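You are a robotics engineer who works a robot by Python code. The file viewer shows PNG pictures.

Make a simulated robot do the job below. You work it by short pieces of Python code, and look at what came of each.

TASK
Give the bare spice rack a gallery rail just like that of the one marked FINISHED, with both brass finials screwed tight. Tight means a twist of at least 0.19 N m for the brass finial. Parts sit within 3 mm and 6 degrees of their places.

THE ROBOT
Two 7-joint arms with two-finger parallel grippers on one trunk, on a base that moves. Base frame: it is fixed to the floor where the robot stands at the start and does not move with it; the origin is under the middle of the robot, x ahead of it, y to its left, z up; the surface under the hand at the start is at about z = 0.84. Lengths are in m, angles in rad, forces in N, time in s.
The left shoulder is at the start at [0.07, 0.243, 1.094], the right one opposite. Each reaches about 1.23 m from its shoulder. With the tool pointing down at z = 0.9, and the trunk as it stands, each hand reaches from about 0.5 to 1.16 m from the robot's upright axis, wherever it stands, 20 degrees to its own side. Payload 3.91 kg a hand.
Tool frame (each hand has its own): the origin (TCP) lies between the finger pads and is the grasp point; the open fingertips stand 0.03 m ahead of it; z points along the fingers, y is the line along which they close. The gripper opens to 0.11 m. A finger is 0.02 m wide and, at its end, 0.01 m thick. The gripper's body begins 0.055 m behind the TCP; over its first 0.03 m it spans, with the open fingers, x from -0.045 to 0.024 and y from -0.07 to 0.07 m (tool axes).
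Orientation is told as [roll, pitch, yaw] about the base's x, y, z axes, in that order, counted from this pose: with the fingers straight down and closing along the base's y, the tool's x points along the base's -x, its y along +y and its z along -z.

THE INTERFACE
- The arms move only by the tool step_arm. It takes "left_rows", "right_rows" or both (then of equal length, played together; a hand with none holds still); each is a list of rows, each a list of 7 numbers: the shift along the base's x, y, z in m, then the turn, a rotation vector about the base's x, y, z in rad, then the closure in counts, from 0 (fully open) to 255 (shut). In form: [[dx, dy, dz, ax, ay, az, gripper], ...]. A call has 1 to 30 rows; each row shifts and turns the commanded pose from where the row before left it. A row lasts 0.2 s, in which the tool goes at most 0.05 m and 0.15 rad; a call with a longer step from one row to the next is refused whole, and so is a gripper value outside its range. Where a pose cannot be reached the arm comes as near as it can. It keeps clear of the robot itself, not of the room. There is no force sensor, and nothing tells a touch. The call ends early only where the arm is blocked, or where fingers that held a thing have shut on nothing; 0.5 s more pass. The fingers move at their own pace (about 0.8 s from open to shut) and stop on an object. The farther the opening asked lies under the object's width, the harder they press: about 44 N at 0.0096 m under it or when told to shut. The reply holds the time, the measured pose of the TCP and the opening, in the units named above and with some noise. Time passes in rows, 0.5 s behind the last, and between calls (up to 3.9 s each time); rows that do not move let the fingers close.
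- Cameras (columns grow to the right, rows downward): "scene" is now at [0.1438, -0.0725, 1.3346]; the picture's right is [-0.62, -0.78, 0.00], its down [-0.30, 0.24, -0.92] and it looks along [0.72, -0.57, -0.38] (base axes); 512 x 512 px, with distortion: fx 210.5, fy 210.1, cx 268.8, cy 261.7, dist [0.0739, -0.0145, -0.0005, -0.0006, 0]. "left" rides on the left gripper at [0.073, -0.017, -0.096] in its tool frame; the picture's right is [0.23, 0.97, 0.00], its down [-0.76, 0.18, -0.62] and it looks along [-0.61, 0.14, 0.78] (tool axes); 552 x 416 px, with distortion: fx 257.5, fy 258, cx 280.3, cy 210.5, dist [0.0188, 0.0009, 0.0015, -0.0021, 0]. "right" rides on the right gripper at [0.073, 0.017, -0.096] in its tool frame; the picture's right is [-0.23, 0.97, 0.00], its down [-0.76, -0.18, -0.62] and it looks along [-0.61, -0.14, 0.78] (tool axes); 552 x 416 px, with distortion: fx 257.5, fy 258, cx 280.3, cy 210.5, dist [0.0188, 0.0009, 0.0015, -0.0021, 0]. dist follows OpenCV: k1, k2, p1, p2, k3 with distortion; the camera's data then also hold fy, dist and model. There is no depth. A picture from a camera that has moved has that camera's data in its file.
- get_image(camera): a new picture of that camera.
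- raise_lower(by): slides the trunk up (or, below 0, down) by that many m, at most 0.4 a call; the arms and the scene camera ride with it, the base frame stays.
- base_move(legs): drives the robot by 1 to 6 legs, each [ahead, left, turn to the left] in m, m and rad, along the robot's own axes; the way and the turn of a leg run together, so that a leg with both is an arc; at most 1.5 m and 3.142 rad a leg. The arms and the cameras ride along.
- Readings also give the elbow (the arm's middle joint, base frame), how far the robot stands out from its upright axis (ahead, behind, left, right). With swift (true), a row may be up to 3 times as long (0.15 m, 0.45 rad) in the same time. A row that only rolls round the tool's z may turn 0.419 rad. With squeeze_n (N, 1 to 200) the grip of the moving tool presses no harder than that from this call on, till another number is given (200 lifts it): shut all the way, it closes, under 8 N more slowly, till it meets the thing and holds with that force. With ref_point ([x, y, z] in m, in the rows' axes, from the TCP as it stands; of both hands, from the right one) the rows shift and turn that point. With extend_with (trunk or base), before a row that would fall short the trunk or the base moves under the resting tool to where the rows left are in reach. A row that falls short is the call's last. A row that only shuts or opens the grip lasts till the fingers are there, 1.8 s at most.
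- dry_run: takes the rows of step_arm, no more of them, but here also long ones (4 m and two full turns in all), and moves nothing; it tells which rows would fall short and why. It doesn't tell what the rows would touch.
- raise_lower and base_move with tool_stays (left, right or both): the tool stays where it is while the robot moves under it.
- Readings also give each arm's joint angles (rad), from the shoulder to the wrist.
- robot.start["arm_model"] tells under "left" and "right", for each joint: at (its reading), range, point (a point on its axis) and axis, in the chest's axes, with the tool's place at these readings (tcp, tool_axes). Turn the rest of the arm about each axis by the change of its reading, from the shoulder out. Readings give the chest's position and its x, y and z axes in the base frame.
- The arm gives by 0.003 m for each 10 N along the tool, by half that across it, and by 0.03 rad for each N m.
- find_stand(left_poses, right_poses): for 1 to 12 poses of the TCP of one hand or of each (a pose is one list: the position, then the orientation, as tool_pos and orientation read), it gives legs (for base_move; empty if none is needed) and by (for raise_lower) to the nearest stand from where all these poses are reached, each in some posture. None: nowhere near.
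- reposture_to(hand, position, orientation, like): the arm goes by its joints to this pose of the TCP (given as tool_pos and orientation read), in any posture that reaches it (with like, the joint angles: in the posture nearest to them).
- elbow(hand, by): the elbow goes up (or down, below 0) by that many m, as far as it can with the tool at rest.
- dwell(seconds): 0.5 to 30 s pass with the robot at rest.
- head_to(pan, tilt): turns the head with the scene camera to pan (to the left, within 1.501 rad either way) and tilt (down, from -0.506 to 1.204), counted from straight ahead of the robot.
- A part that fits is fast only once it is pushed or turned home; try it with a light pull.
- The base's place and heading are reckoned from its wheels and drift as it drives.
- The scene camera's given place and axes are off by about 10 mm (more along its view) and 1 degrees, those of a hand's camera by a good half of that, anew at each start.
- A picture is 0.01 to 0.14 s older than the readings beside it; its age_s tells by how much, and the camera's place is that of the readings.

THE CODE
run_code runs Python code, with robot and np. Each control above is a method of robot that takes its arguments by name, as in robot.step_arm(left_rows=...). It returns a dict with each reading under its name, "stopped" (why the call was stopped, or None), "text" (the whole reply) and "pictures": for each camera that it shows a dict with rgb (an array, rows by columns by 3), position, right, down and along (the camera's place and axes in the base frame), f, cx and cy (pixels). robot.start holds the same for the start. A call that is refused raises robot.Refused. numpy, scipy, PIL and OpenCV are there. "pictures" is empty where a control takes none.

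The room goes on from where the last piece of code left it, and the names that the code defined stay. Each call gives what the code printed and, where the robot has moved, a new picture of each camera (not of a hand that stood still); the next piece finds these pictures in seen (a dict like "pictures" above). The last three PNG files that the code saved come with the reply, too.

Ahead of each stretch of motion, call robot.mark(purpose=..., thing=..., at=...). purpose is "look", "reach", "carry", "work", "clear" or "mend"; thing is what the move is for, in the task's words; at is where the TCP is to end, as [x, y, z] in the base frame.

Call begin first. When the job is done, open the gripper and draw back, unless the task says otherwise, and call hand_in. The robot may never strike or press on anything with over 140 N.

Request:
begin()

```text
The code runs in /workdir/runs/start0.
time_s: 0.0
left_tool_pos: [0.7736, -0.1495, 1.1852]
left_orientation: [0.003, -0.001, 0.0]
left_width: 0.1101
left_joint angles: [1.772, 0.166, -1.292, 1.398, -1.426, 1.904, -1.859]
left_elbow: [0.5959, 0.2987, 1.2168]
right_tool_pos: [0.4852, -0.5594, 1.1072]
right_orientation: [0.002, 0.002, 0.001]
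right_width: 0.1102
right_joint angles: [0.428, 2.023, -0.246, 2.169, 2.023, -1.508, 0.435]
right_elbow: [0.0081, -0.7368, 1.3148]
trunk travel left (down, up): [-0.539, 0.401]
robot x, y, heading: [0.0027, -0.002, -0.003]
stands out: [0.83, 0.27, 0.379, 0.835]
chest position: [0.0078, -0.0046, 1.0935]
chest axes: [[1.0, 0.0, -0.0076], [0.0, 1.0, 0.0046], [0.0076, -0.0046, 1.0]]
head pan, tilt: [-0.67, 0.386]
at 0 s; pictures: scene, right, left
```

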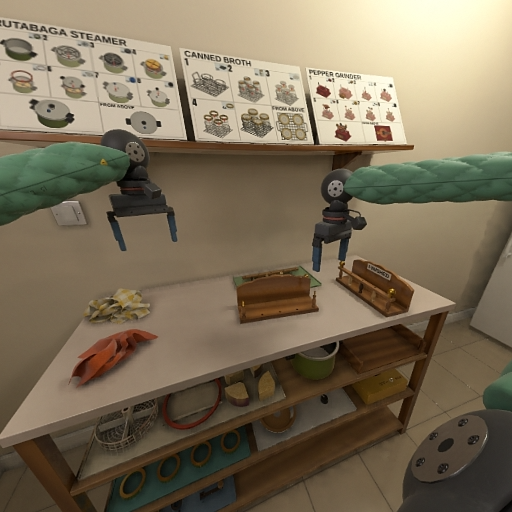

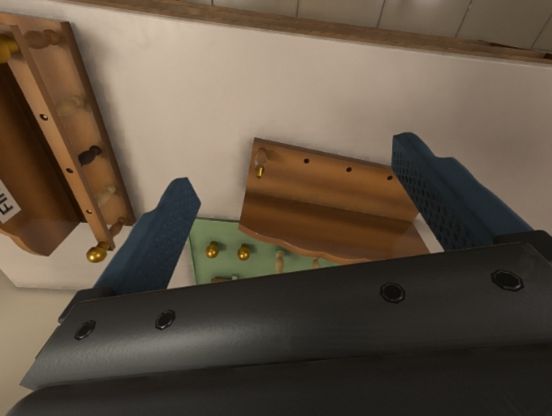

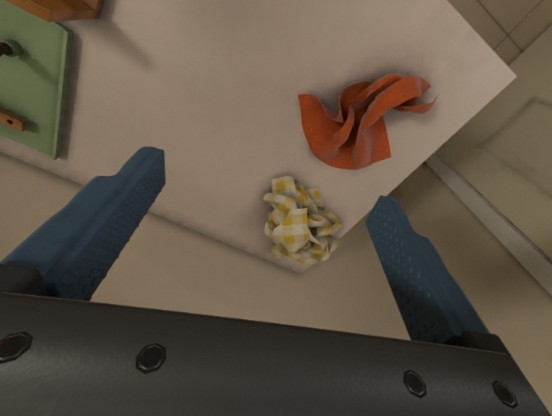

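```python
import cv2, json
from PIL import Image
S=robot.start
print(S.keys())
for k,p in S['pictures'].items():
    print(k,{a:(b if a!='rgb' else b.shape) for a,b in p.items()})
print(S['arm_model'])
def crop(p,box,s,name):
    im=Image.fromarray(p['rgb'] if isinstance(p,dict) else p).crop(box)
    im=im.resize((int(im.width*s),int(im.height*s)),Image.BICUBIC); im.save(name)
crop(S['pictures']['scene'],(215,235,435,345),6,'a.png')
crop(S['pictures']['right'],(0,0,280,300),4,'b.png')
crop(S['pictures']['right'],(180,110,450,300),4,'c.png')
```

```text
dict_keys(['stopped', 'text', 'time_s', 'left_tool_pos', 'left_orientation', 'left_width', 'left_joint angles', 'left_elbow', 'right_tool_pos', 'right_orientation', 'right_width', 'right_joint angles', 'right_elbow', 'trunk travel left (down, up)', 'robot x, y, heading', 'stands out', 'chest position', 'chest axes', 'head pan, tilt', 'pictures', 'arm_model'])
scene {'position': array([ 0.1438, -0.0725,  1.3346]), 'right': array([-0.6215, -0.7834,  0.0011]), 'down': array([-0.3014,  0.2378, -0.9234]), 'along': array([ 0.7231, -0.5742, -0.3839]), 'f': 210.5, 'cx': 268.8, 'cy': 261.7, 'fy': 210.1, 'dist': array([ 0.0739, -0.0145, -0.0005, -0.0006,  0.    ]), 'model': 'radial', 'age_s': 0.02, 'rgb': (512, 512, 3)}
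right {'position': array([ 0.4112, -0.5425,  1.2032]), 'right': array([2.268e-01, 9.739e-01, 9.000e-04]), 'down': array([ 0.7623, -0.1781,  0.6222]), 'along': array([ 0.6061, -0.1404, -0.7828]), 'f': 257.5, 'cx': 280.3, 'cy': 210.5, 'fy': 258.0, 'dist': array([ 0.0188,  0.0009,  0.0015, -0.0021,  0.    ]), 'model': 'radial', 'age_s': 0.021, 'rgb': (416, 552, 3)}
left {'position': array([ 0.7018, -0.1666,  1.2824]), 'right': array([-2.274e-01,  9.738e-01, -1.000e-04]), 'down': array([0.7618, 0.1779, 0.623 ]), 'along': array([ 0.6066,  0.1416, -0.7823]), 'f': 257.5, 'cx': 280.3, 'cy': 210.5, 'fy': 258.0, 'dist': array([ 0.0188,  0.0009,  0.0015, -0.0021,  0.    ]), 'model': 'radial', 'age_s': 0.014, 'rgb': (416, 552, 3)}
{'left': {'at': [1.77238, 0.16598, -1.29137, 1.39731, -1.42558, 1.90363, -1.85808], 'range': [[-1.15192, 2.96706], [-0.40143, 2.56563], [-2.56563, 2.56563], [0.03491, 2.51327], [-2.86234, 2.86234], [-2.00713, 2.00713], [-3.00197, 3.00197]], 'point': [[0.0617, 0.1609, 0.0005], [0.0617, 0.2475, 0.0001], [0.2182, 0.2744, 0.0332], [0.5871, 0.3022, 0.1218], [0.6638, 0.1699, 0.1813], [0.7531, -0.1368, 0.2959], [0.7539, -0.1373, 0.2409]], 'axis': [[0.0, -1.0, 0.0046], [-0.2076, 0.0045, 0.9782], [-0.9648, -0.1661, -0.204], [0.2441, -0.2763, -0.9295], [-0.2631, 0.9037, -0.3378], [0.9589, 0.2836, 0.0119], [-0.0147, 0.0078, 0.9999]], 'slides': [False, False, False, False, False, False, False], 'tcp': [0.7559, -0.1383, 0.1059], 'tool_axes': [[-0.9999, -0.0002, -0.0147], [-0.0001, 1.0, -0.0078], [0.0147, -0.0078, -0.9999]]}, 'right': {'at': [0.42708, 2.02266, -0.24679, 2.16979, 2.02371, -1.50884, 0.43406], 'range': [[-1.15192, 2.96706], [-0.40143, 2.56563], [-2.56563, 2.56563], [0.03491, 2.51327], [-2.86234, 2.86234], [-2.00713, 2.00713], [-3.00197, 3.00197]], 'point':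 [[0.0617, -0.1509, 0.0019], [0.0617, -0.2375, 0.0023], [0.0318, -0.3832, 0.0672], [-0.0017, -0.727, 0.2265], [0.1578, -0.6898, 0.2347], [0.4656, -0.5476, 0.2168], [0.4663, -0.548, 0.1619]], 'axis': [[0.0, -1.0, 0.0046], [-0.907, -0.0019, -0.4211], [-0.1839, -0.8978, 0.4002], [-0.1457, 0.4275, 0.8922], [0.9065, 0.4188, -0.0527], [0.42, -0.9074, 0.013], [0.0139, -0.0079, -0.9999]], 'slides': [False, False, False, False, False, False, False], 'tcp': [0.4682, -0.5491, 0.0269], 'tool_axes': [[-0.9999, 0.0005, -0.0139], [0.0006, 1.0, -0.0079], [0.0139, -0.0079, -0.9999]]}}
at 0 s; pictures: a.png, b.png, c.png
```

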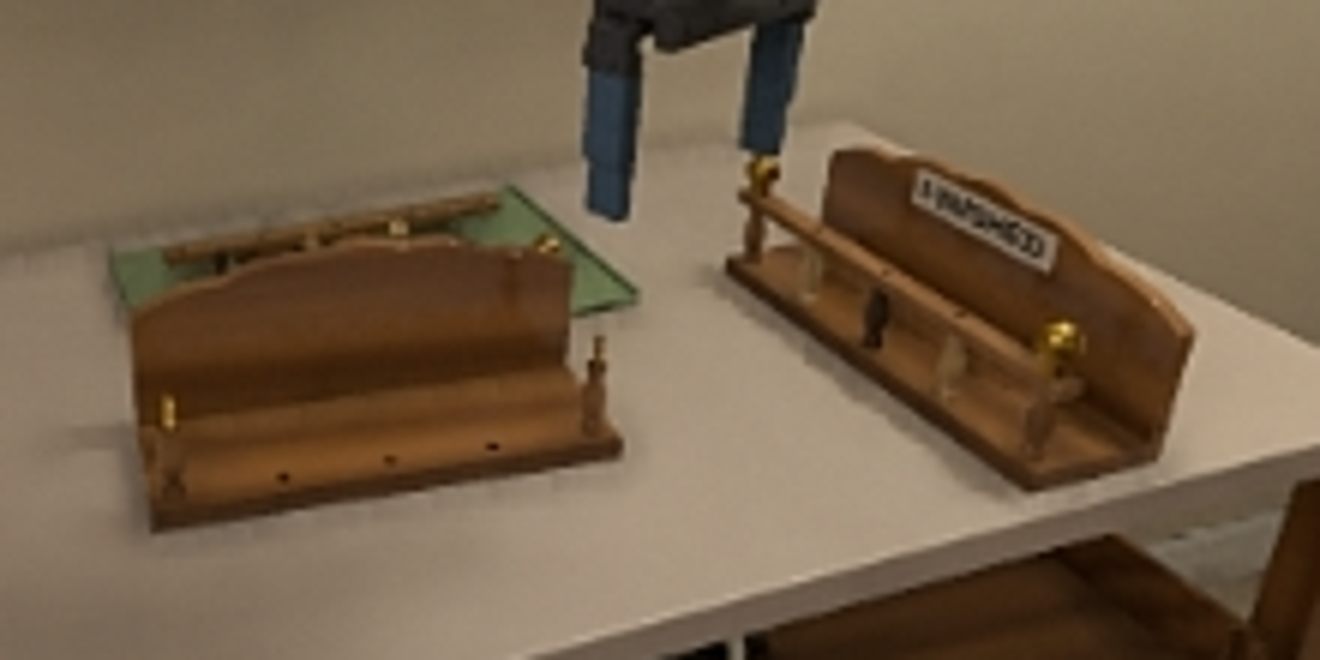

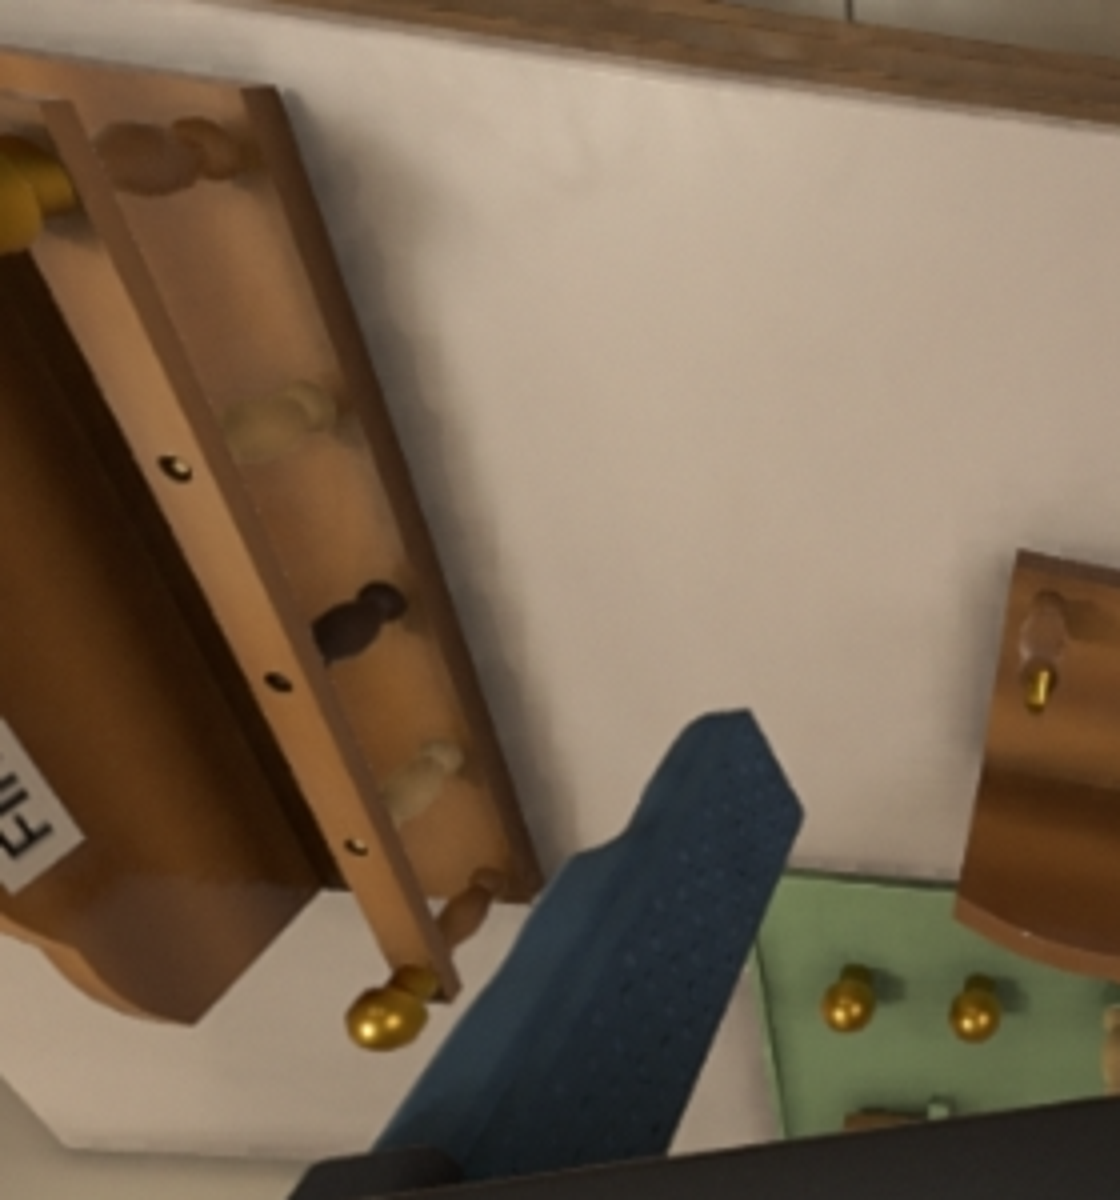

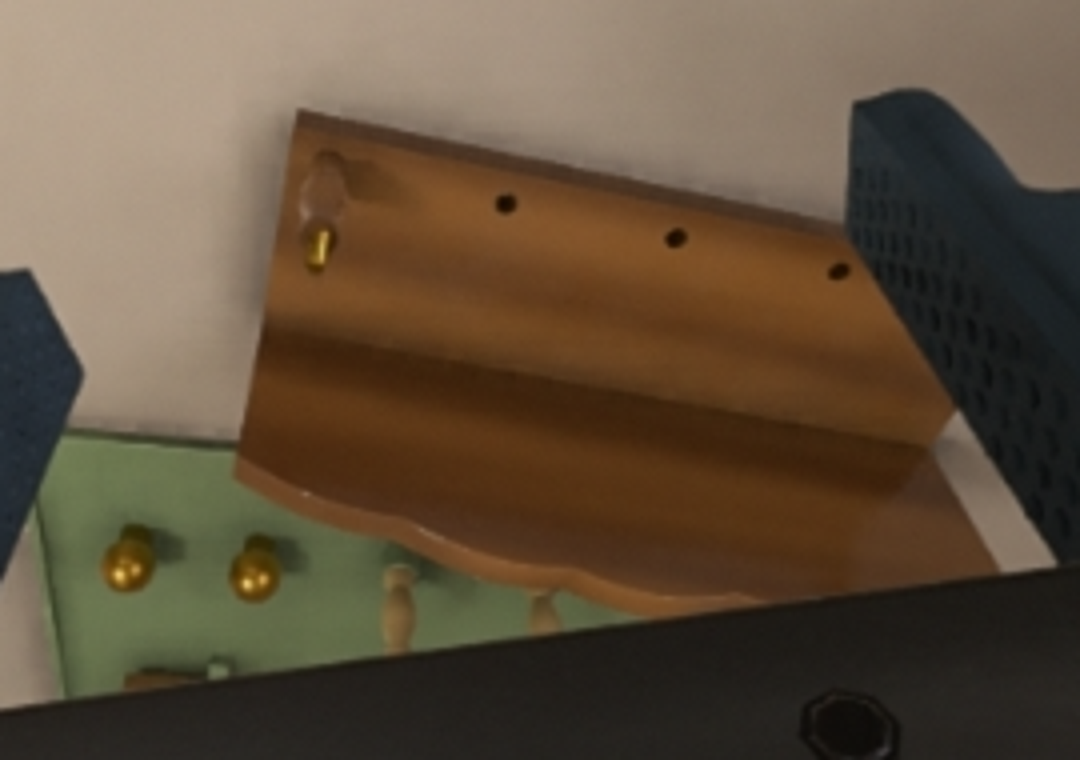

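```python
from scipy.spatial.transform import Rotation as Rot
from scipy.optimize import least_squares
np.set_printoptions(precision=4,suppress=True,linewidth=160)
def K(p): return np.array([[p['f'],0,p['cx']],[0,p['fy'],p['cy']],[0,0,1.]])
def Rc(p):
    R=np.array([p['right'],p['down'],p['along']]).T
    u,s,v=np.linalg.svd(R); return u@v
def ray(p,uv):
    n=cv2.undistortPoints(np.array([[uv]],float),K(p),np.array(p['dist']))[0,0]
    d=Rc(p)@np.array([n[0],n[1],1]); return np.array(p['position']),d/np.linalg.norm(d)
def onz(p,uv,z):
    o,d=ray(p,uv); return o+d*(z-o[2])/d[2]
def proj(p,X):
    X=np.atleast_2d(X).astype(float); Y=(X-p['position'])@Rc(p)
    return cv2.projectPoints(Y,np.zeros(3),np.zeros(3),K(p),np.array(p['dist']))[0][:,0]
def tri(obs):
    A=np.zeros((3,3));b=np.zeros(3)
    for p,uv in obs:
        o,d=ray(p,uv);M=np.eye(3)-np.outer(d,d);A+=M;b+=M@o
    X=np.linalg.solve(A,b)
    return X,[proj(p,X)[0]-uv for p,uv in obs]
P0=S['pictures']
sc=lambda x,y:(215+x/6-.5,235+y/6-.5)
rc=lambda x,y:(180+x/4-.5,110+y/4-.5)
rb=lambda x,y:(x/4-.5,y/4-.5)
for n,a,b in [('h1',sc(492,446),rc(506,203)),('h2',sc(390,461),rc(676,238)),('h3',sc(283,477),rc(839,271)),('stud',sc(600,337),rc(316,265)),('fin',sc(762,172),rb(386,1019)),('finial1',sc(547,247),rc(128,566)),('corner',sc(640,297),rb(752,868))]:
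    print(n,tri([(P0['scene'],a),(P0['right'],b)]))
for uv in [(0,437),(456,303),(356,256),(101,295)]: print(onz(P0['scene'],uv,.84))
for uv in [(517,75),(303,272),(70,28),(57,158),(10,120),(8,48)]: print(onz(P0['left'],uv,.84))
crop(P0['left'],(0,0,160,180),6,'a.png')
crop(P0['scene'],(0,0,512,512),2.5,'b.png')
```

```text
h1 (array([ 0.5791, -0.5454,  0.8873]), [array([0.0216, 0.0165]), array([0.0359, 0.0599])])
h2 (array([ 0.6075, -0.4896,  0.8851]), [array([0.072 , 0.0696]), array([0.1157, 0.2189])])
h3 (array([ 0.6363, -0.4328,  0.8827]), [array([0.1375, 0.1609]), array([0.2258, 0.4523])])
stud (array([ 0.5491, -0.5991,  0.9565]), [array([0.0202, 0.0129]), array([0.0416, 0.0614])])
fin (array([ 0.5866, -0.805 ,  0.9949]), [array([-0.0564, -0.0176]), array([-0.1724, -0.1234])])
finial1 (array([ 0.693 , -0.7201,  0.9186]), [array([0.7484, 0.6898]), array([1.2623, 2.4108])])
corner (array([ 0.6206, -0.7326,  0.9071]), [array([0.1088, 0.0623]), array([0.2173, 0.2688])])
[0.6957 0.1652 0.84  ]
[ 0.2664 -1.1346  0.84  ]
[ 0.8008 -1.3153  0.84  ]
[ 1.2287 -0.0141  0.84  ]
[0.704  0.2066 0.84  ]
[1.2375 0.0216 0.84  ]
[ 0.7965 -0.4424  0.84  ]
[ 1.0172 -0.5187  0.84  ]
[ 0.958  -0.5722  0.84  ]
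[ 0.8433 -0.5328  0.84  ]
at 0 s; pictures: a.png, b.png
```

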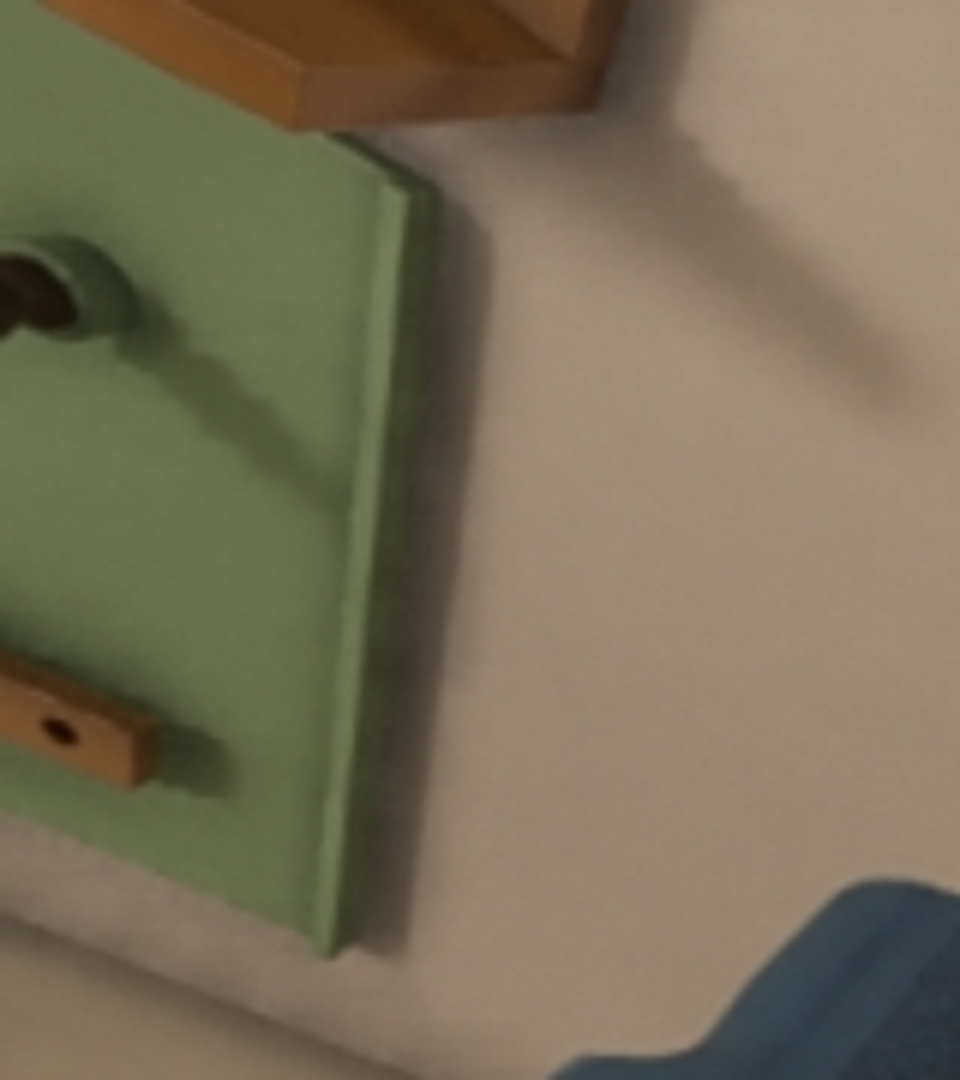

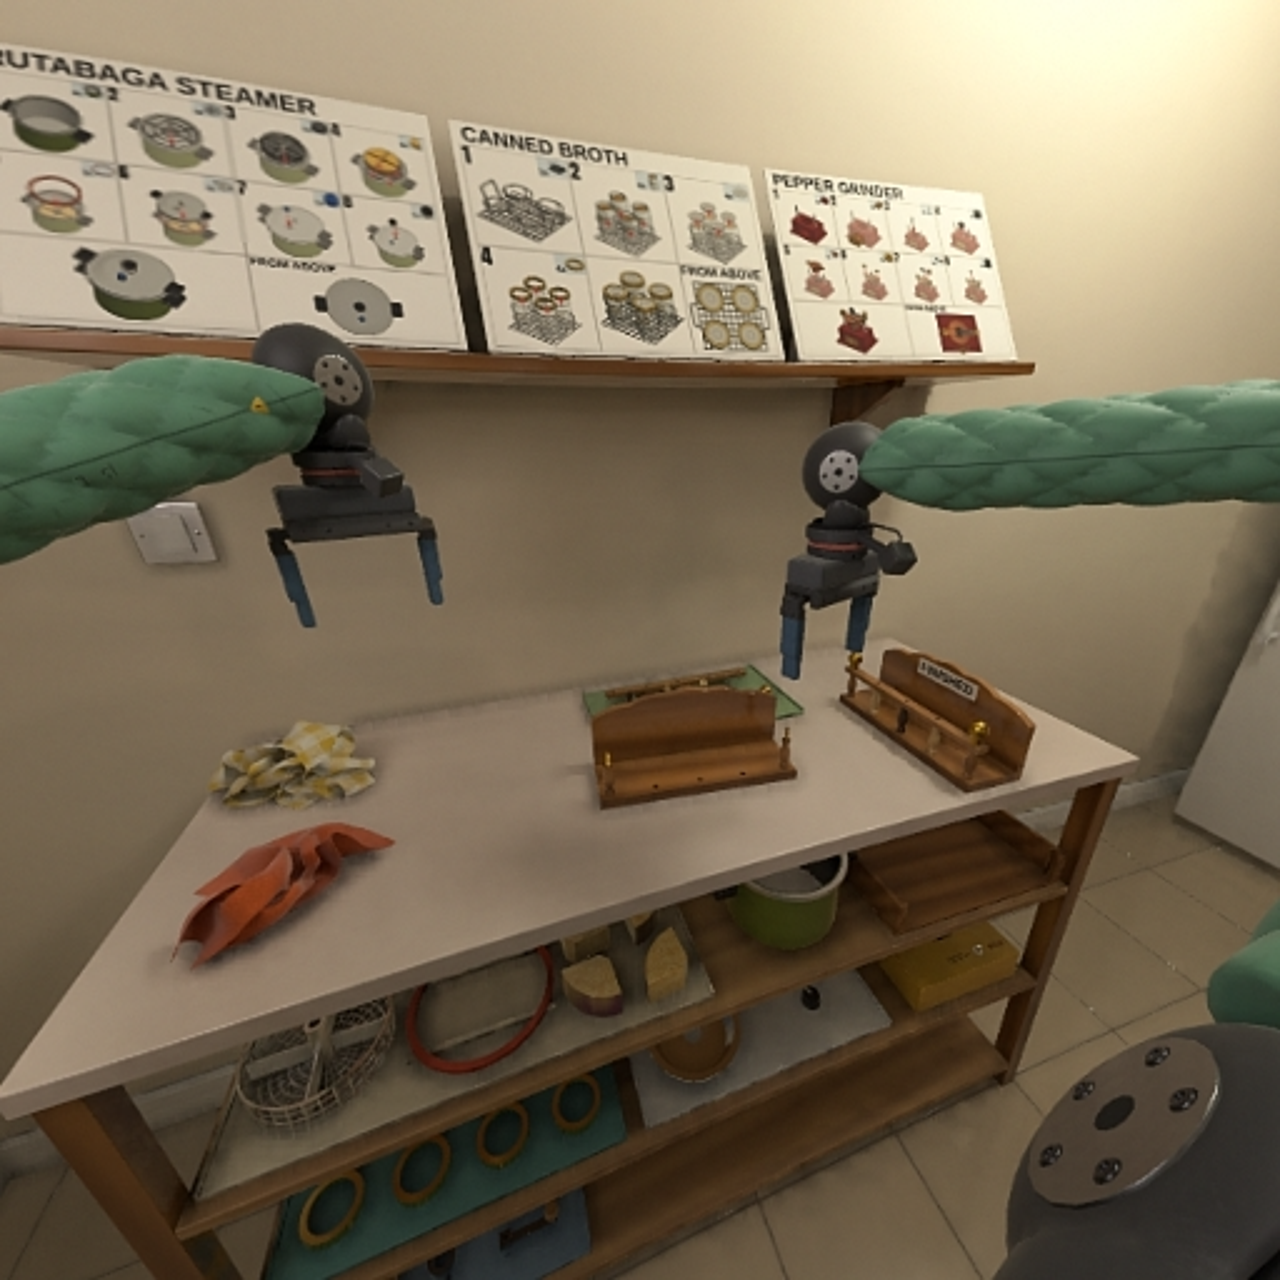

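```python
rs=[robot.get_image(camera='right') for i in range(6)]
print(rs[0]['text'])
for r in rs:
    p=r['pictures']['right']; print(r.get('time_s'),r.get('right_tool_pos'),r.get('right_orientation'),p['position'],p['along'],p['right'])
for n,uv,z in [('h1',rc(506,203),.855),('h2',rc(676,238),.855),('h3',rc(839,271),.855),('post',rc(328,165),.855),('f1',rc(135,535),.845),('f2',rc(262,545),.845),('s1',rc(400,572),.86),('s2',rc(543,597),.86)]:
    print(n,onz(P0['right'],uv,z))
avg=np.mean([r['pictures']['right']['rgb'] for r in rs],0).astype(np.uint8)
g=(255*(avg/255.)**.7).astype(np.uint8)
crop(g,(0,0,150,270),5,'a.png')
```

```text
taken
None None None [ 0.4112 -0.5425  1.2032] [ 0.6061 -0.1404 -0.7828] [0.2268 0.9739 0.0009]
None None None [ 0.4112 -0.5425  1.2032] [ 0.6061 -0.1404 -0.7828] [0.2268 0.9739 0.0009]
None None None [ 0.4112 -0.5425  1.2032] [ 0.6061 -0.1404 -0.7828] [0.2268 0.9739 0.0009]
None None None [ 0.4112 -0.5425  1.2032] [ 0.6061 -0.1404 -0.7828] [0.2268 0.9739 0.0009]
None None None [ 0.4112 -0.5425  1.2032] [ 0.6061 -0.1404 -0.7828] [0.2268 0.9739 0.0009]
None None None [ 0.4112 -0.5425  1.2032] [ 0.6061 -0.1404 -0.7828] [0.2268 0.9739 0.0009]
h1 [ 0.5962 -0.5457  0.855 ]
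h2 [ 0.6256 -0.4848  0.855 ]
h3 [ 0.6549 -0.4237  0.855 ]
post [ 0.5664 -0.6064  0.855 ]
f1 [ 0.7385 -0.7538  0.845 ]
f2 [ 0.7596 -0.6954  0.845 ]
s1 [ 0.7784 -0.6293  0.86  ]
s2 [ 0.8125 -0.5639  0.86  ]
at 0 s; pictures: a.png
```

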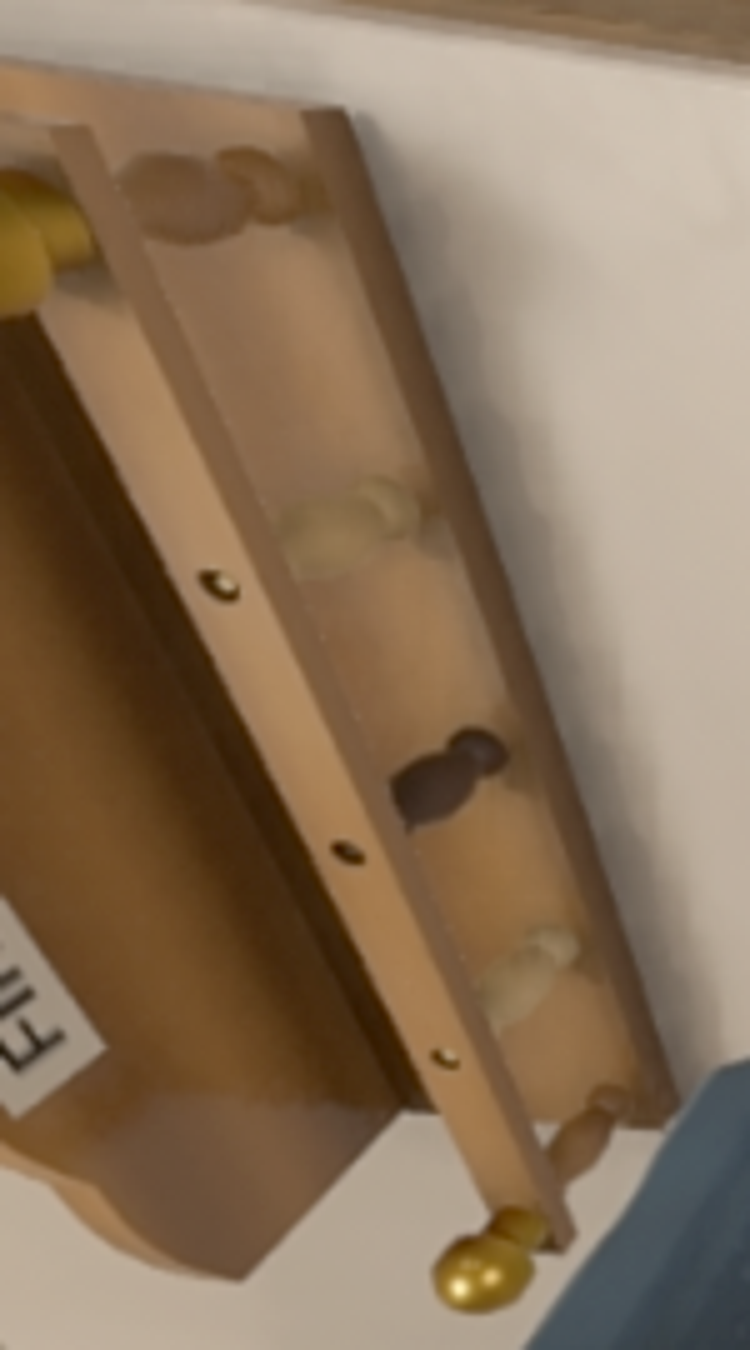

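```python
R0=np.diag([-1.,1,-1])
def Rof(o): return Rot.from_euler('xyz',o).as_matrix()@R0
def Oof(R): return Rot.from_matrix(R@R0).as_euler('xyz')
cmd={h:dict(p=np.array(S[h+'_tool_pos']),R=Rof([0,0,0]),g=0) for h in('left','right')}
LOG=[];V={}
last=S
def gc(w): return float(np.clip(255*(1-w/0.11),0,255))
def mkrows(h,wps,v=0.035,w=0.13):
    p,R,g=cmd[h]['p'].copy(),cmd[h]['R'].copy(),cmd[h]['g'];rows=[]
    for wp in wps:
        q=np.array(wp[0],float) if wp[0] is not None else p
        Q=R if wp[1] is None else (Rof(wp[1]) if np.ndim(wp[1])==1 else wp[1])
        g2=g if wp[2] is None else wp[2]
        vv=wp[3] if len(wp)>3 else v
        rv=Rot.from_matrix(Q@R.T).as_rotvec()
        n=int(max(1,np.ceil(np.linalg.norm(q-p)/vv-1e-9),np.ceil(np.linalg.norm(rv)/w-1e-9)))
        for i in range(n): rows.append([float(x) for x in list((q-p)/n)+list(rv/n)+[g2]])
        p,R,g=q,Q,g2
    return rows,dict(p=p,R=R,g=g)
def rep(h,r):
    p=np.array(r[h+'_tool_pos']);R=Rof(r[h+'_orientation'])
    print('t',r['time_s'],'stop',r['stopped'],'pos',p,'ori',r[h+'_orientation'],'w',r[h+'_width'],'| err mm',np.round((p-cmd[h]['p'])*1e3,1),'mrad',np.round(Rot.from_matrix(R@cmd[h]['R'].T).as_rotvec()*1e3,1),'q',r[h+'_joint angles'])
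def go(h,wps,v=0.035,w=0.13,**kw):
    global last
    rows,c=mkrows(h,wps,v,w)
    r=robot.step_arm(**{h+'_rows':rows},**kw); cmd[h]=c; last=r
    LOG.append((h,c,{k:v for k,v in r.items() if k!='pictures'})); rep(h,r)
    if r['stopped']: print(r['text'])
    return r
def snap(name,cam='right',n=8):
    ps=[robot.get_image(camera=cam)['pictures'][cam] for i in range(n)]
    p=dict(ps[-1]); p['f32']=np.mean([q['rgb'] for q in ps],0).astype(np.float32); p['rgb']=p['f32'].round().astype(np.uint8)
    p['cam']=cam
    if cam!='scene':
        p['tp']=np.array(last[cam+'_tool_pos']);p['tR']=Rof(last[cam+'_orientation']);p['w']=last[cam+'_width'];p['cp']=cmd[cam]['p'].copy();p['cR']=cmd[cam]['R'].copy()
    V[name]=p; return p
snap('r0');snap('l0','left');snap('s0','scene')
robot.mark(purpose='reach',thing='light spindle',at=[0.77,-0.625,0.91])
r=go('right',[([0.63,-0.575,1.09],[0,0,-0.22],None)])
print(r['text'])
snap('r1');crop(V['r1'],(0,0,552,320),2.5,'a.png')
```

```text
t 2.3 stop None pos [ 0.6308 -0.5713  1.0914] ori [0.001, 0.006, -0.22] w 0.1102 | err mm [0.8 3.7 1.4] mrad [ 2.3  5.6 -0. ] q [-0.145, 2.086, 0.147, 1.897, 2.049, -1.396, 0.581]
time_s: 2.3
left_tool_pos: [0.7731, -0.1484, 1.1858]
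left_orientation: [0.003, 0.001, 0.0]
left_width: 0.1101
left_joint angles: [1.773, 0.168, -1.292, 1.401, -1.424, 1.904, -1.854]
left_elbow: [0.5988, 0.2988, 1.2138]
right_tool_pos: [0.6308, -0.5713, 1.0914]
right_orientation: [0.001, 0.006, -0.22]
right_width: 0.1102
right_joint angles: [-0.145, 2.086, 0.147, 1.897, 2.049, -1.396, 0.581]
right_elbow: [0.1458, -0.7103, 1.3568]
right joints allow a turn about the tool's z of: [2.793, -3.665]
trunk travel left (down, up): [-0.539, 0.401]
robot x, y, heading: [0.0027, -0.002, -0.003]
stands out: [0.829, 0.27, 0.38, 0.812]
chest position: [0.0089, -0.0042, 1.0949]
chest axes: [[1.0, 0.0001, -0.0086], [-0.0001, 1.0, 0.0045], [0.0086, -0.0045, 1.0]]
head pan, tilt: [-0.67, 0.386]
at 2 s; pictures: scene, right, a.png
```

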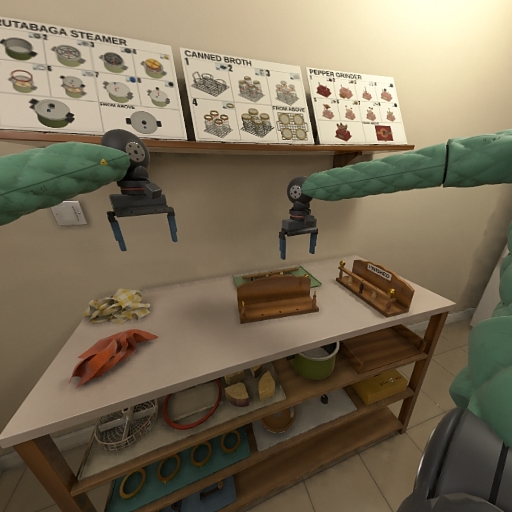

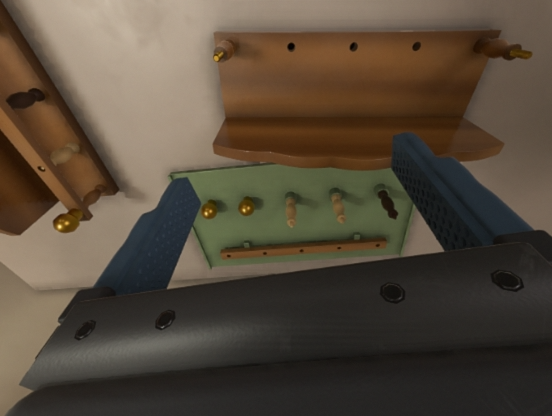

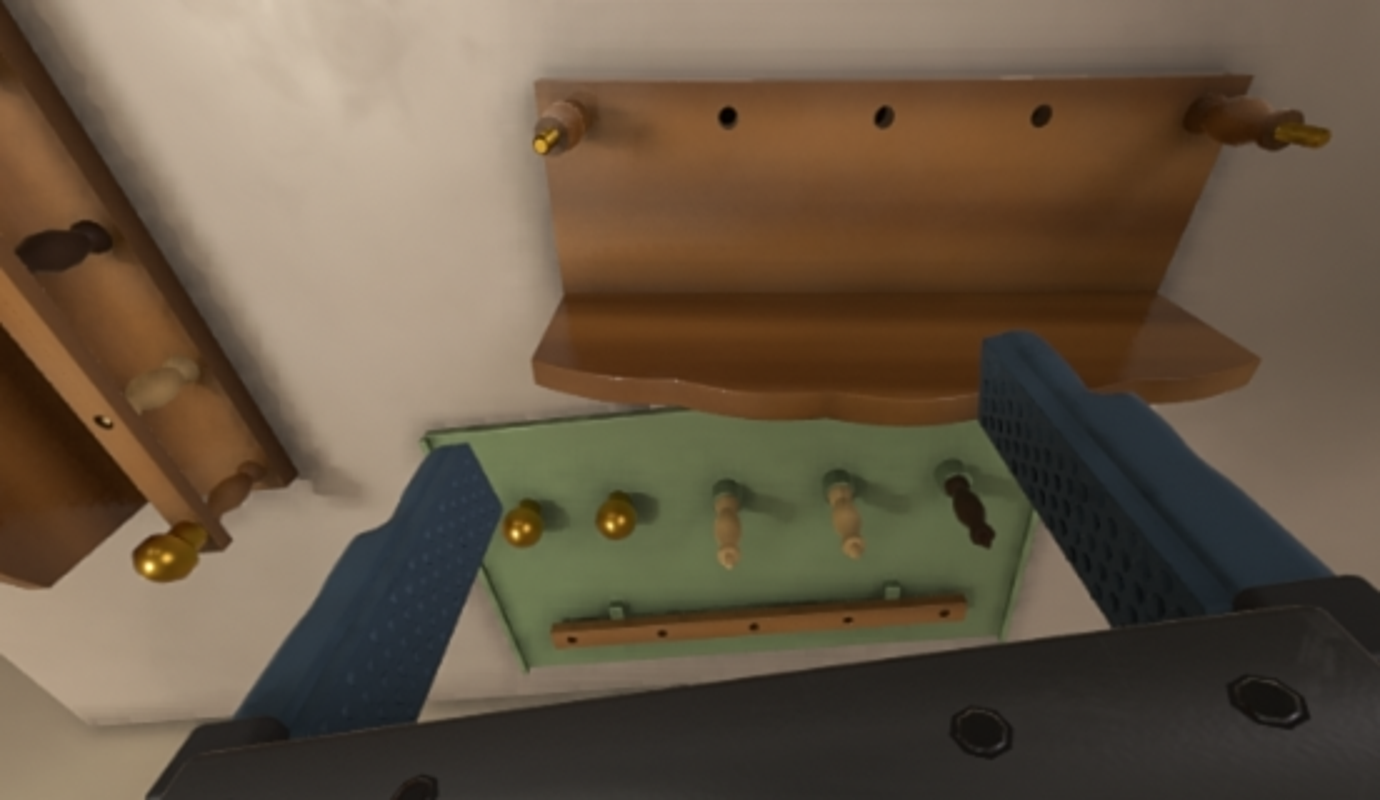

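```python
from PIL import ImageDraw
def zoom(p,box,s,name=None,gam=.75,pts=None,grid=10):
    a=p['f32'] if 'f32' in p else p['rgb'].astype(np.float32)
    x0,y0,x1,y1=box
    M=np.array([[s,0,-x0*s],[0,s,-y0*s]],float)   # zoomed px (X,Y) -> image px (x0+X/s, y0+Y/s)
    z=cv2.warpAffine(a,M,(int((x1-x0)*s),int((y1-y0)*s)),flags=cv2.INTER_CUBIC)
    im=Image.fromarray((255*np.clip(z/255,0,1)**gam).astype(np.uint8));d=ImageDraw.Draw(im)
    if grid:
        for x in range(-(-int(x0)//grid)*grid,int(x1),grid): d.line([((x-x0)*s,0),((x-x0)*s,6)],fill='cyan');d.text(((x-x0)*s+2,6),str(x),fill='cyan')
        for y in range(-(-int(y0)//grid)*grid,int(y1),grid): d.line([(0,(y-y0)*s),(6,(y-y0)*s)],fill='cyan');d.text((8,(y-y0)*s-4),str(y),fill='cyan')
    if pts is not None:
        for u,v in pts:
            X,Y=(u-x0)*s,(v-y0)*s; d.ellipse([X-1.2,Y-1.2,X+1.2,Y+1.2],fill='red')
    if name: im.save(name)
    return im
def sheet(ims,name,cols=None):
    cols=cols or len(ims);w=max(i.width for i in ims);h=max(i.height for i in ims)
    o=Image.new('RGB',(w*cols,h*(-(-len(ims)//cols))))
    for k,i in enumerate(ims): o.paste(i,(k%cols*w,k//cols*h))
    o.save(name)
def blob(p,uv,r=7,ch=0):
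    a=p['f32'][...,ch];u,v=uv
    for it in range(3):
        yy,xx=np.mgrid[int(v)-r-2:int(v)+r+4,int(u)-r-2:int(u)+r+4];w=a[np.clip(yy,0,415),np.clip(xx,0,551)];d=np.hypot(xx-u,yy-v)
        ring=(d>r-1)&(d<r+1);bg=np.median(w[ring]);lo=w[d<r].min()
        t=bg-w;m=np.clip((t-0.1*(bg-lo))/(0.5*(bg-lo)),0,1)*(d<r)
        u,v=(m*xx).sum()/m.sum(),(m*yy).sum()/m.sum()
    return np.array([u,v]),2*np.sqrt(m.sum()/np.pi)
OBS={}
for n,a,b in [('h1',rc(506,203),(291,47)),('h2',rc(676,238),(353,47)),('h3',rc(839,271),(416,46))]:
    A=blob(V['r0'],a,5);B=blob(V['r1'],b);OBS['r0',n]=A[0];OBS['r1',n]=B[0]
    print(n,A,B,tri([(V['r0'],A[0]),(V['r1'],B[0])]))
for k in('r0','r1'):
    p=V[k];print(p['tR'].T@(p['position']-p['tp']),(p['tR'].T@Rc(p)).T.ravel())
zoom(V['r1'],(190,175,410,270),6,'a.png')
sheet([zoom(V['r1'],(200,25,250,75),8),zoom(V['r1'],(485,25,535,75),8),zoom(V['r0'],(235,135,285,185),8)],'b.png')
```

```text
h1 (array([306.1243, 160.2582]), np.float32(5.537053)) (array([290.7312,  46.4086]), np.float32(8.370065)) (array([ 0.6001, -0.5449,  0.8478]), [array([ 0.4858, -0.1087]), array([-0.6136,  0.3581])])
h2 (array([348.6852, 168.62  ]), np.float32(5.6237874)) (array([353.1859,  46.2584]), np.float32(8.617311)) (array([ 0.6304, -0.4822,  0.8464]), [array([ 0.5519, -0.0549]), array([-0.7544,  0.3603])])
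h3 (array([389.6759, 176.7107]), np.float32(5.5809283)) (array([416.1658,  45.6548]), np.float32(8.972934)) (array([ 0.6607, -0.419 ,  0.8458]), [array([0.5809, 0.0114]), array([-0.8725,  0.3235])])
[ 0.0742  0.0172 -0.0958] [-0.2278  0.9737  0.0006 -0.7609 -0.1776 -0.6241 -0.6076 -0.1426  0.7814]
[ 0.0732  0.0161 -0.0947] [-0.2276  0.9738 -0.001  -0.7613 -0.1785 -0.6234 -0.6072 -0.1411  0.7819]
at 2 s; pictures: a.png, b.png
```

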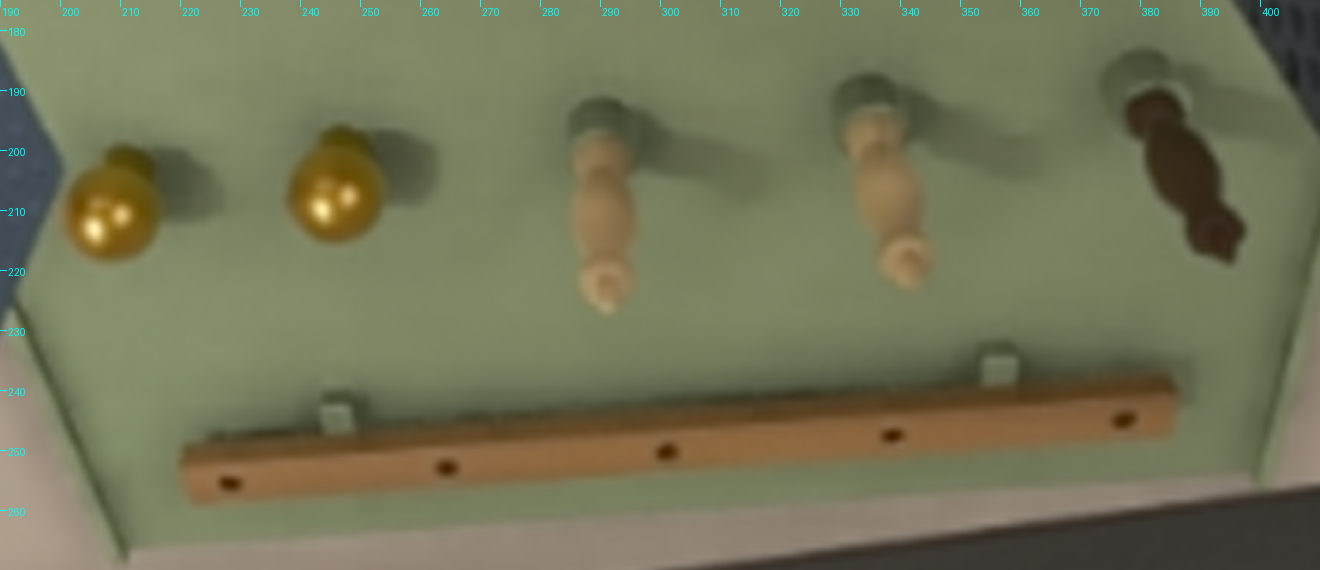

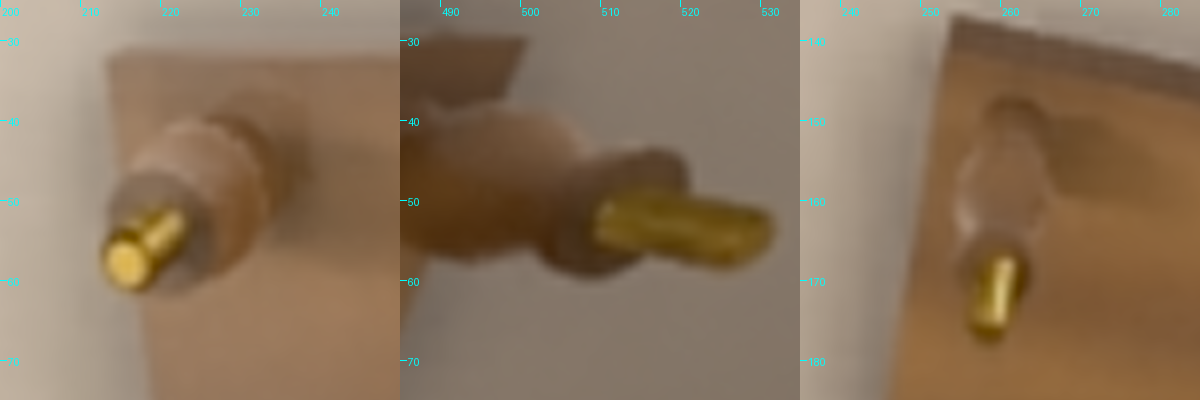

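```python
for n,a,b in [('studR',(258.3,175.8),(215.8,57.8)),('f1',rc(128,566),(208.6,210.3)),('f2',rc(255,576),(246,207.2)),('cornerR',(254.0,141.0),(213.5,33)),('panelR',rc(235,478),(213.5,152.5)),('panelTop',rc(680,617),(352,170)),('s1 bulb',rc(399,618),(290.6,211)),('finF',rb(386,1019),(66,222.5)),('tray',rb(752,868),(168.5,174))]:
    print(n,tri([(V['r0'],a),(V['r1'],b)]))
p=snap('l1','left');print(p['position'],V['l0']['position'],p['along'],V['l0']['along'],p['right'],V['l0']['right'])
for uv in [(290.6,211),(338.3,207.5),(387.3,204)]: print(onz(V['r1'],uv,.88))
AM=S['arm_model']
def fk(h,q,r=None,full=False):
    m=AM[h];r=r or last
    T=np.eye(4);pts=[]
    for i in range(7):
        a=np.array(m['axis'][i]);a/=np.linalg.norm(a);c=np.array(m['point'][i]);pts.append(T[:3,:3]@c+T[:3,3])
        Ri=Rot.from_rotvec(a*(q[i]-m['at'][i])).as_matrix();Ti=np.eye(4);Ti[:3,:3]=Ri;Ti[:3,3]=c-Ri@c;T=T@Ti
    C=np.array(r['chest axes']).T;c=np.array(r['chest position'])
    out=c+C@(T[:3,:3]@np.array(m['tcp'])+T[:3,3]),C@T[:3,:3]@np.array(m['tool_axes']).T
    return out+(np.array([c+C@x for x in pts]),) if full else out
for rr in (S,last):
    a=fk('right',rr['right_joint angles'],rr);print(a[0],Oof(a[1]),rr['right_tool_pos'],rr['right_orientation'])
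```

```text
studR (array([ 0.5713, -0.6082,  0.9167]), [array([ 0.17  , -0.0639]), array([-0.2139,  0.1454])])
f1 (array([ 0.7462, -0.7574,  0.8573]), [array([ 0.247 , -0.1741]), array([-0.2625,  0.2363])])
f2 (array([ 0.7666, -0.6992,  0.8581]), [array([ 0.2339, -0.1408]), array([-0.2555,  0.2058])])
cornerR (array([ 0.5531, -0.6145,  0.8464]), [array([-0.0495,  0.0177]), array([ 0.0585, -0.0407])])
panelR (array([ 0.6434, -0.6585,  0.9282]), [array([ 0.0625, -0.0343]), array([-0.0748,  0.0563])])
panelTop (array([ 0.6952, -0.5224,  0.9791]), [array([-6.5964,  1.8594]), array([ 9.1432, -5.1776])])
s1 bulb (array([ 0.7899, -0.6319,  0.8784]), [array([ 0.2551, -0.1168]), array([-0.294 ,  0.1937])])
finF (array([ 0.6436, -0.8896,  0.9271]), [array([ 0.3161, -0.2636]), array([-0.3519,  0.321 ])])
tray (array([ 0.6708, -0.7806,  0.8369]), [array([-1.1391,  0.7978]), array([ 1.2015, -1.0931])])
[ 0.6993 -0.1663  1.2827] [ 0.7018 -0.1666  1.2824] [ 0.607   0.1441 -0.7816] [ 0.6066  0.1416 -0.7823] [-0.2278  0.9737  0.0026] [-0.2274  0.9738 -0.0001]
[ 0.7886 -0.6309  0.88  ]
[ 0.8136 -0.5636  0.88  ]
[ 0.8389 -0.4961  0.88  ]
[ 0.4766 -0.5541  1.1153] [-0.0039 -0.0093 -0.002 ] [0.4852, -0.5594, 1.1072] [0.002, 0.002, 0.001]
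[ 0.6213 -0.5665  1.0991] [-0.0024 -0.0024 -0.2201] [0.6308, -0.5713, 1.0914] [0.001, 0.006, -0.22]
at 2 s; pictures: none, as the robot has not moved
```

```python
YAW=-0.447
robot.mark(purpose='reach',thing='light spindle',at=[0.789,-0.631,0.897])
r=go('right',[([0.72,-0.607,1.055],[0,0,-0.36],gc(.05)),([0.775,-0.626,1.01],[0,0,YAW],None,.027),([0.785,-0.63,0.995],None,None,.01)])
snap('r2');zoom(V['r2'],(0,0,552,320),2.5,'a.png',grid=20)
```

```text
t 4.9 stop None pos [ 0.782  -0.6283  0.9961] ori [-0.002, 0.004, -0.447] w 0.0495 | err mm [-3.   1.7  1.1] mrad [-0.1  4.5  0. ] q [-0.623, 2.227, 0.3, 1.52, 2.145, -1.218, 0.599]
at 5 s; pictures: scene, right, a.png
```

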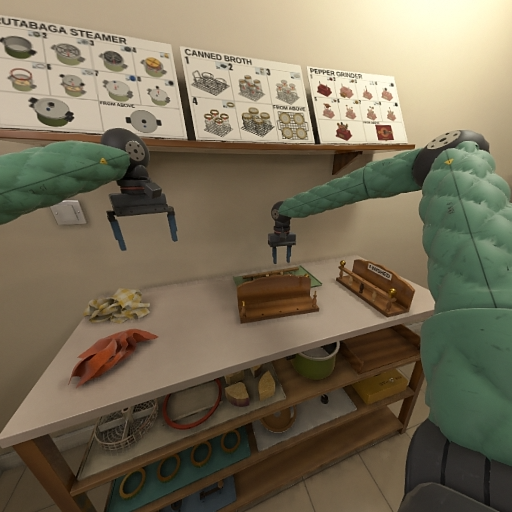

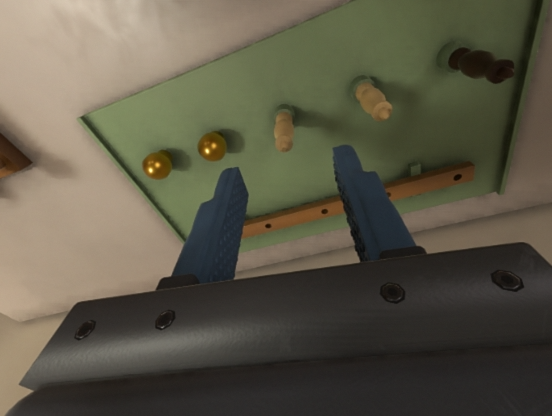

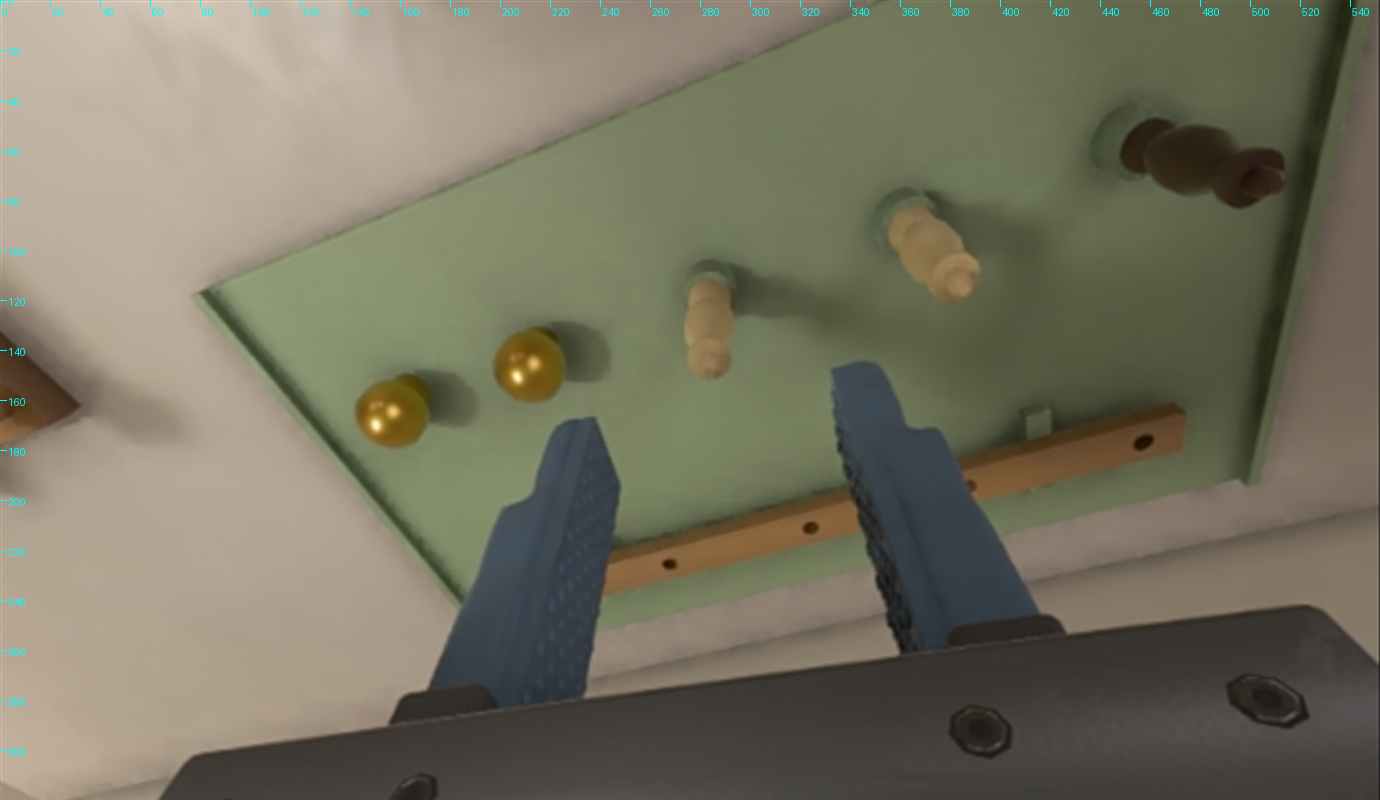

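```python
CP0=np.array([0.073,0.017,-0.096])
CR0=np.mean([V[k]['tR'].T@Rc(V[k]) for k in('r0','r1','r2')],0);u,s,v=np.linalg.svd(CR0);CR0=u@v
print(CR0.T,np.mean([V[k]['tR'].T@(V[k]['position']-V[k]['tp']) for k in('r0','r1','r2')],0))
KK=K(V['r0']);DD=np.array(V['r0']['dist'])
def pc(Y):
    Y=np.atleast_2d(Y);x=Y[:,0]/Y[:,2];y=Y[:,1]/Y[:,2];r2=x*x+y*y;k=1+DD[0]*r2+DD[1]*r2*r2
    return np.c_[KK[0,0]*(x*k+2*DD[2]*x*y+DD[3]*(r2+2*x*x))+KK[0,2],KK[1,1]*(y*k+DD[2]*(r2+2*y*y)+2*DD[3]*x*y)+KK[1,2]]
def tips(w): return np.array([[x,s*w/2,0.03] for s in(-1,1) for x in(.01,-.01)])
ims=[]
for k,b1,b2 in[('r1',(155,165,215,225),(380,120,440,180)),('r2',(200,155,260,215),(320,135,380,195))]:
    pts=pc((tips(V[k]['w'])-CP0)@CR0);print(pts)
    ims+=[zoom(V[k],b1,9,pts=pts,gam=.6),zoom(V[k],b2,9,pts=pts,gam=.6)]
sheet(ims,'a.png',2)
sheet([zoom(V['r2'],(255,95,315,160),8),zoom(V['r2'],(340,65,400,130),8),zoom(V['r2'],(430,30,520,95),8)],'b.png',2)
```

```text
[[-0.2279  0.9737 -0.    ]
 [-0.7618 -0.1783 -0.6229]
 [-0.6065 -0.1419  0.7823]] [ 0.0731  0.0164 -0.0954]
[[181.9749 179.4831]
 [196.9774 206.638 ]
 [381.214  137.2334]
 [380.8267 170.8834]]
[[232.7461 168.8005]
 [244.0994 197.4836]
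 [321.8218 149.9209]
 [326.3528 181.4883]]
at 5 s; pictures: a.png, b.png
```

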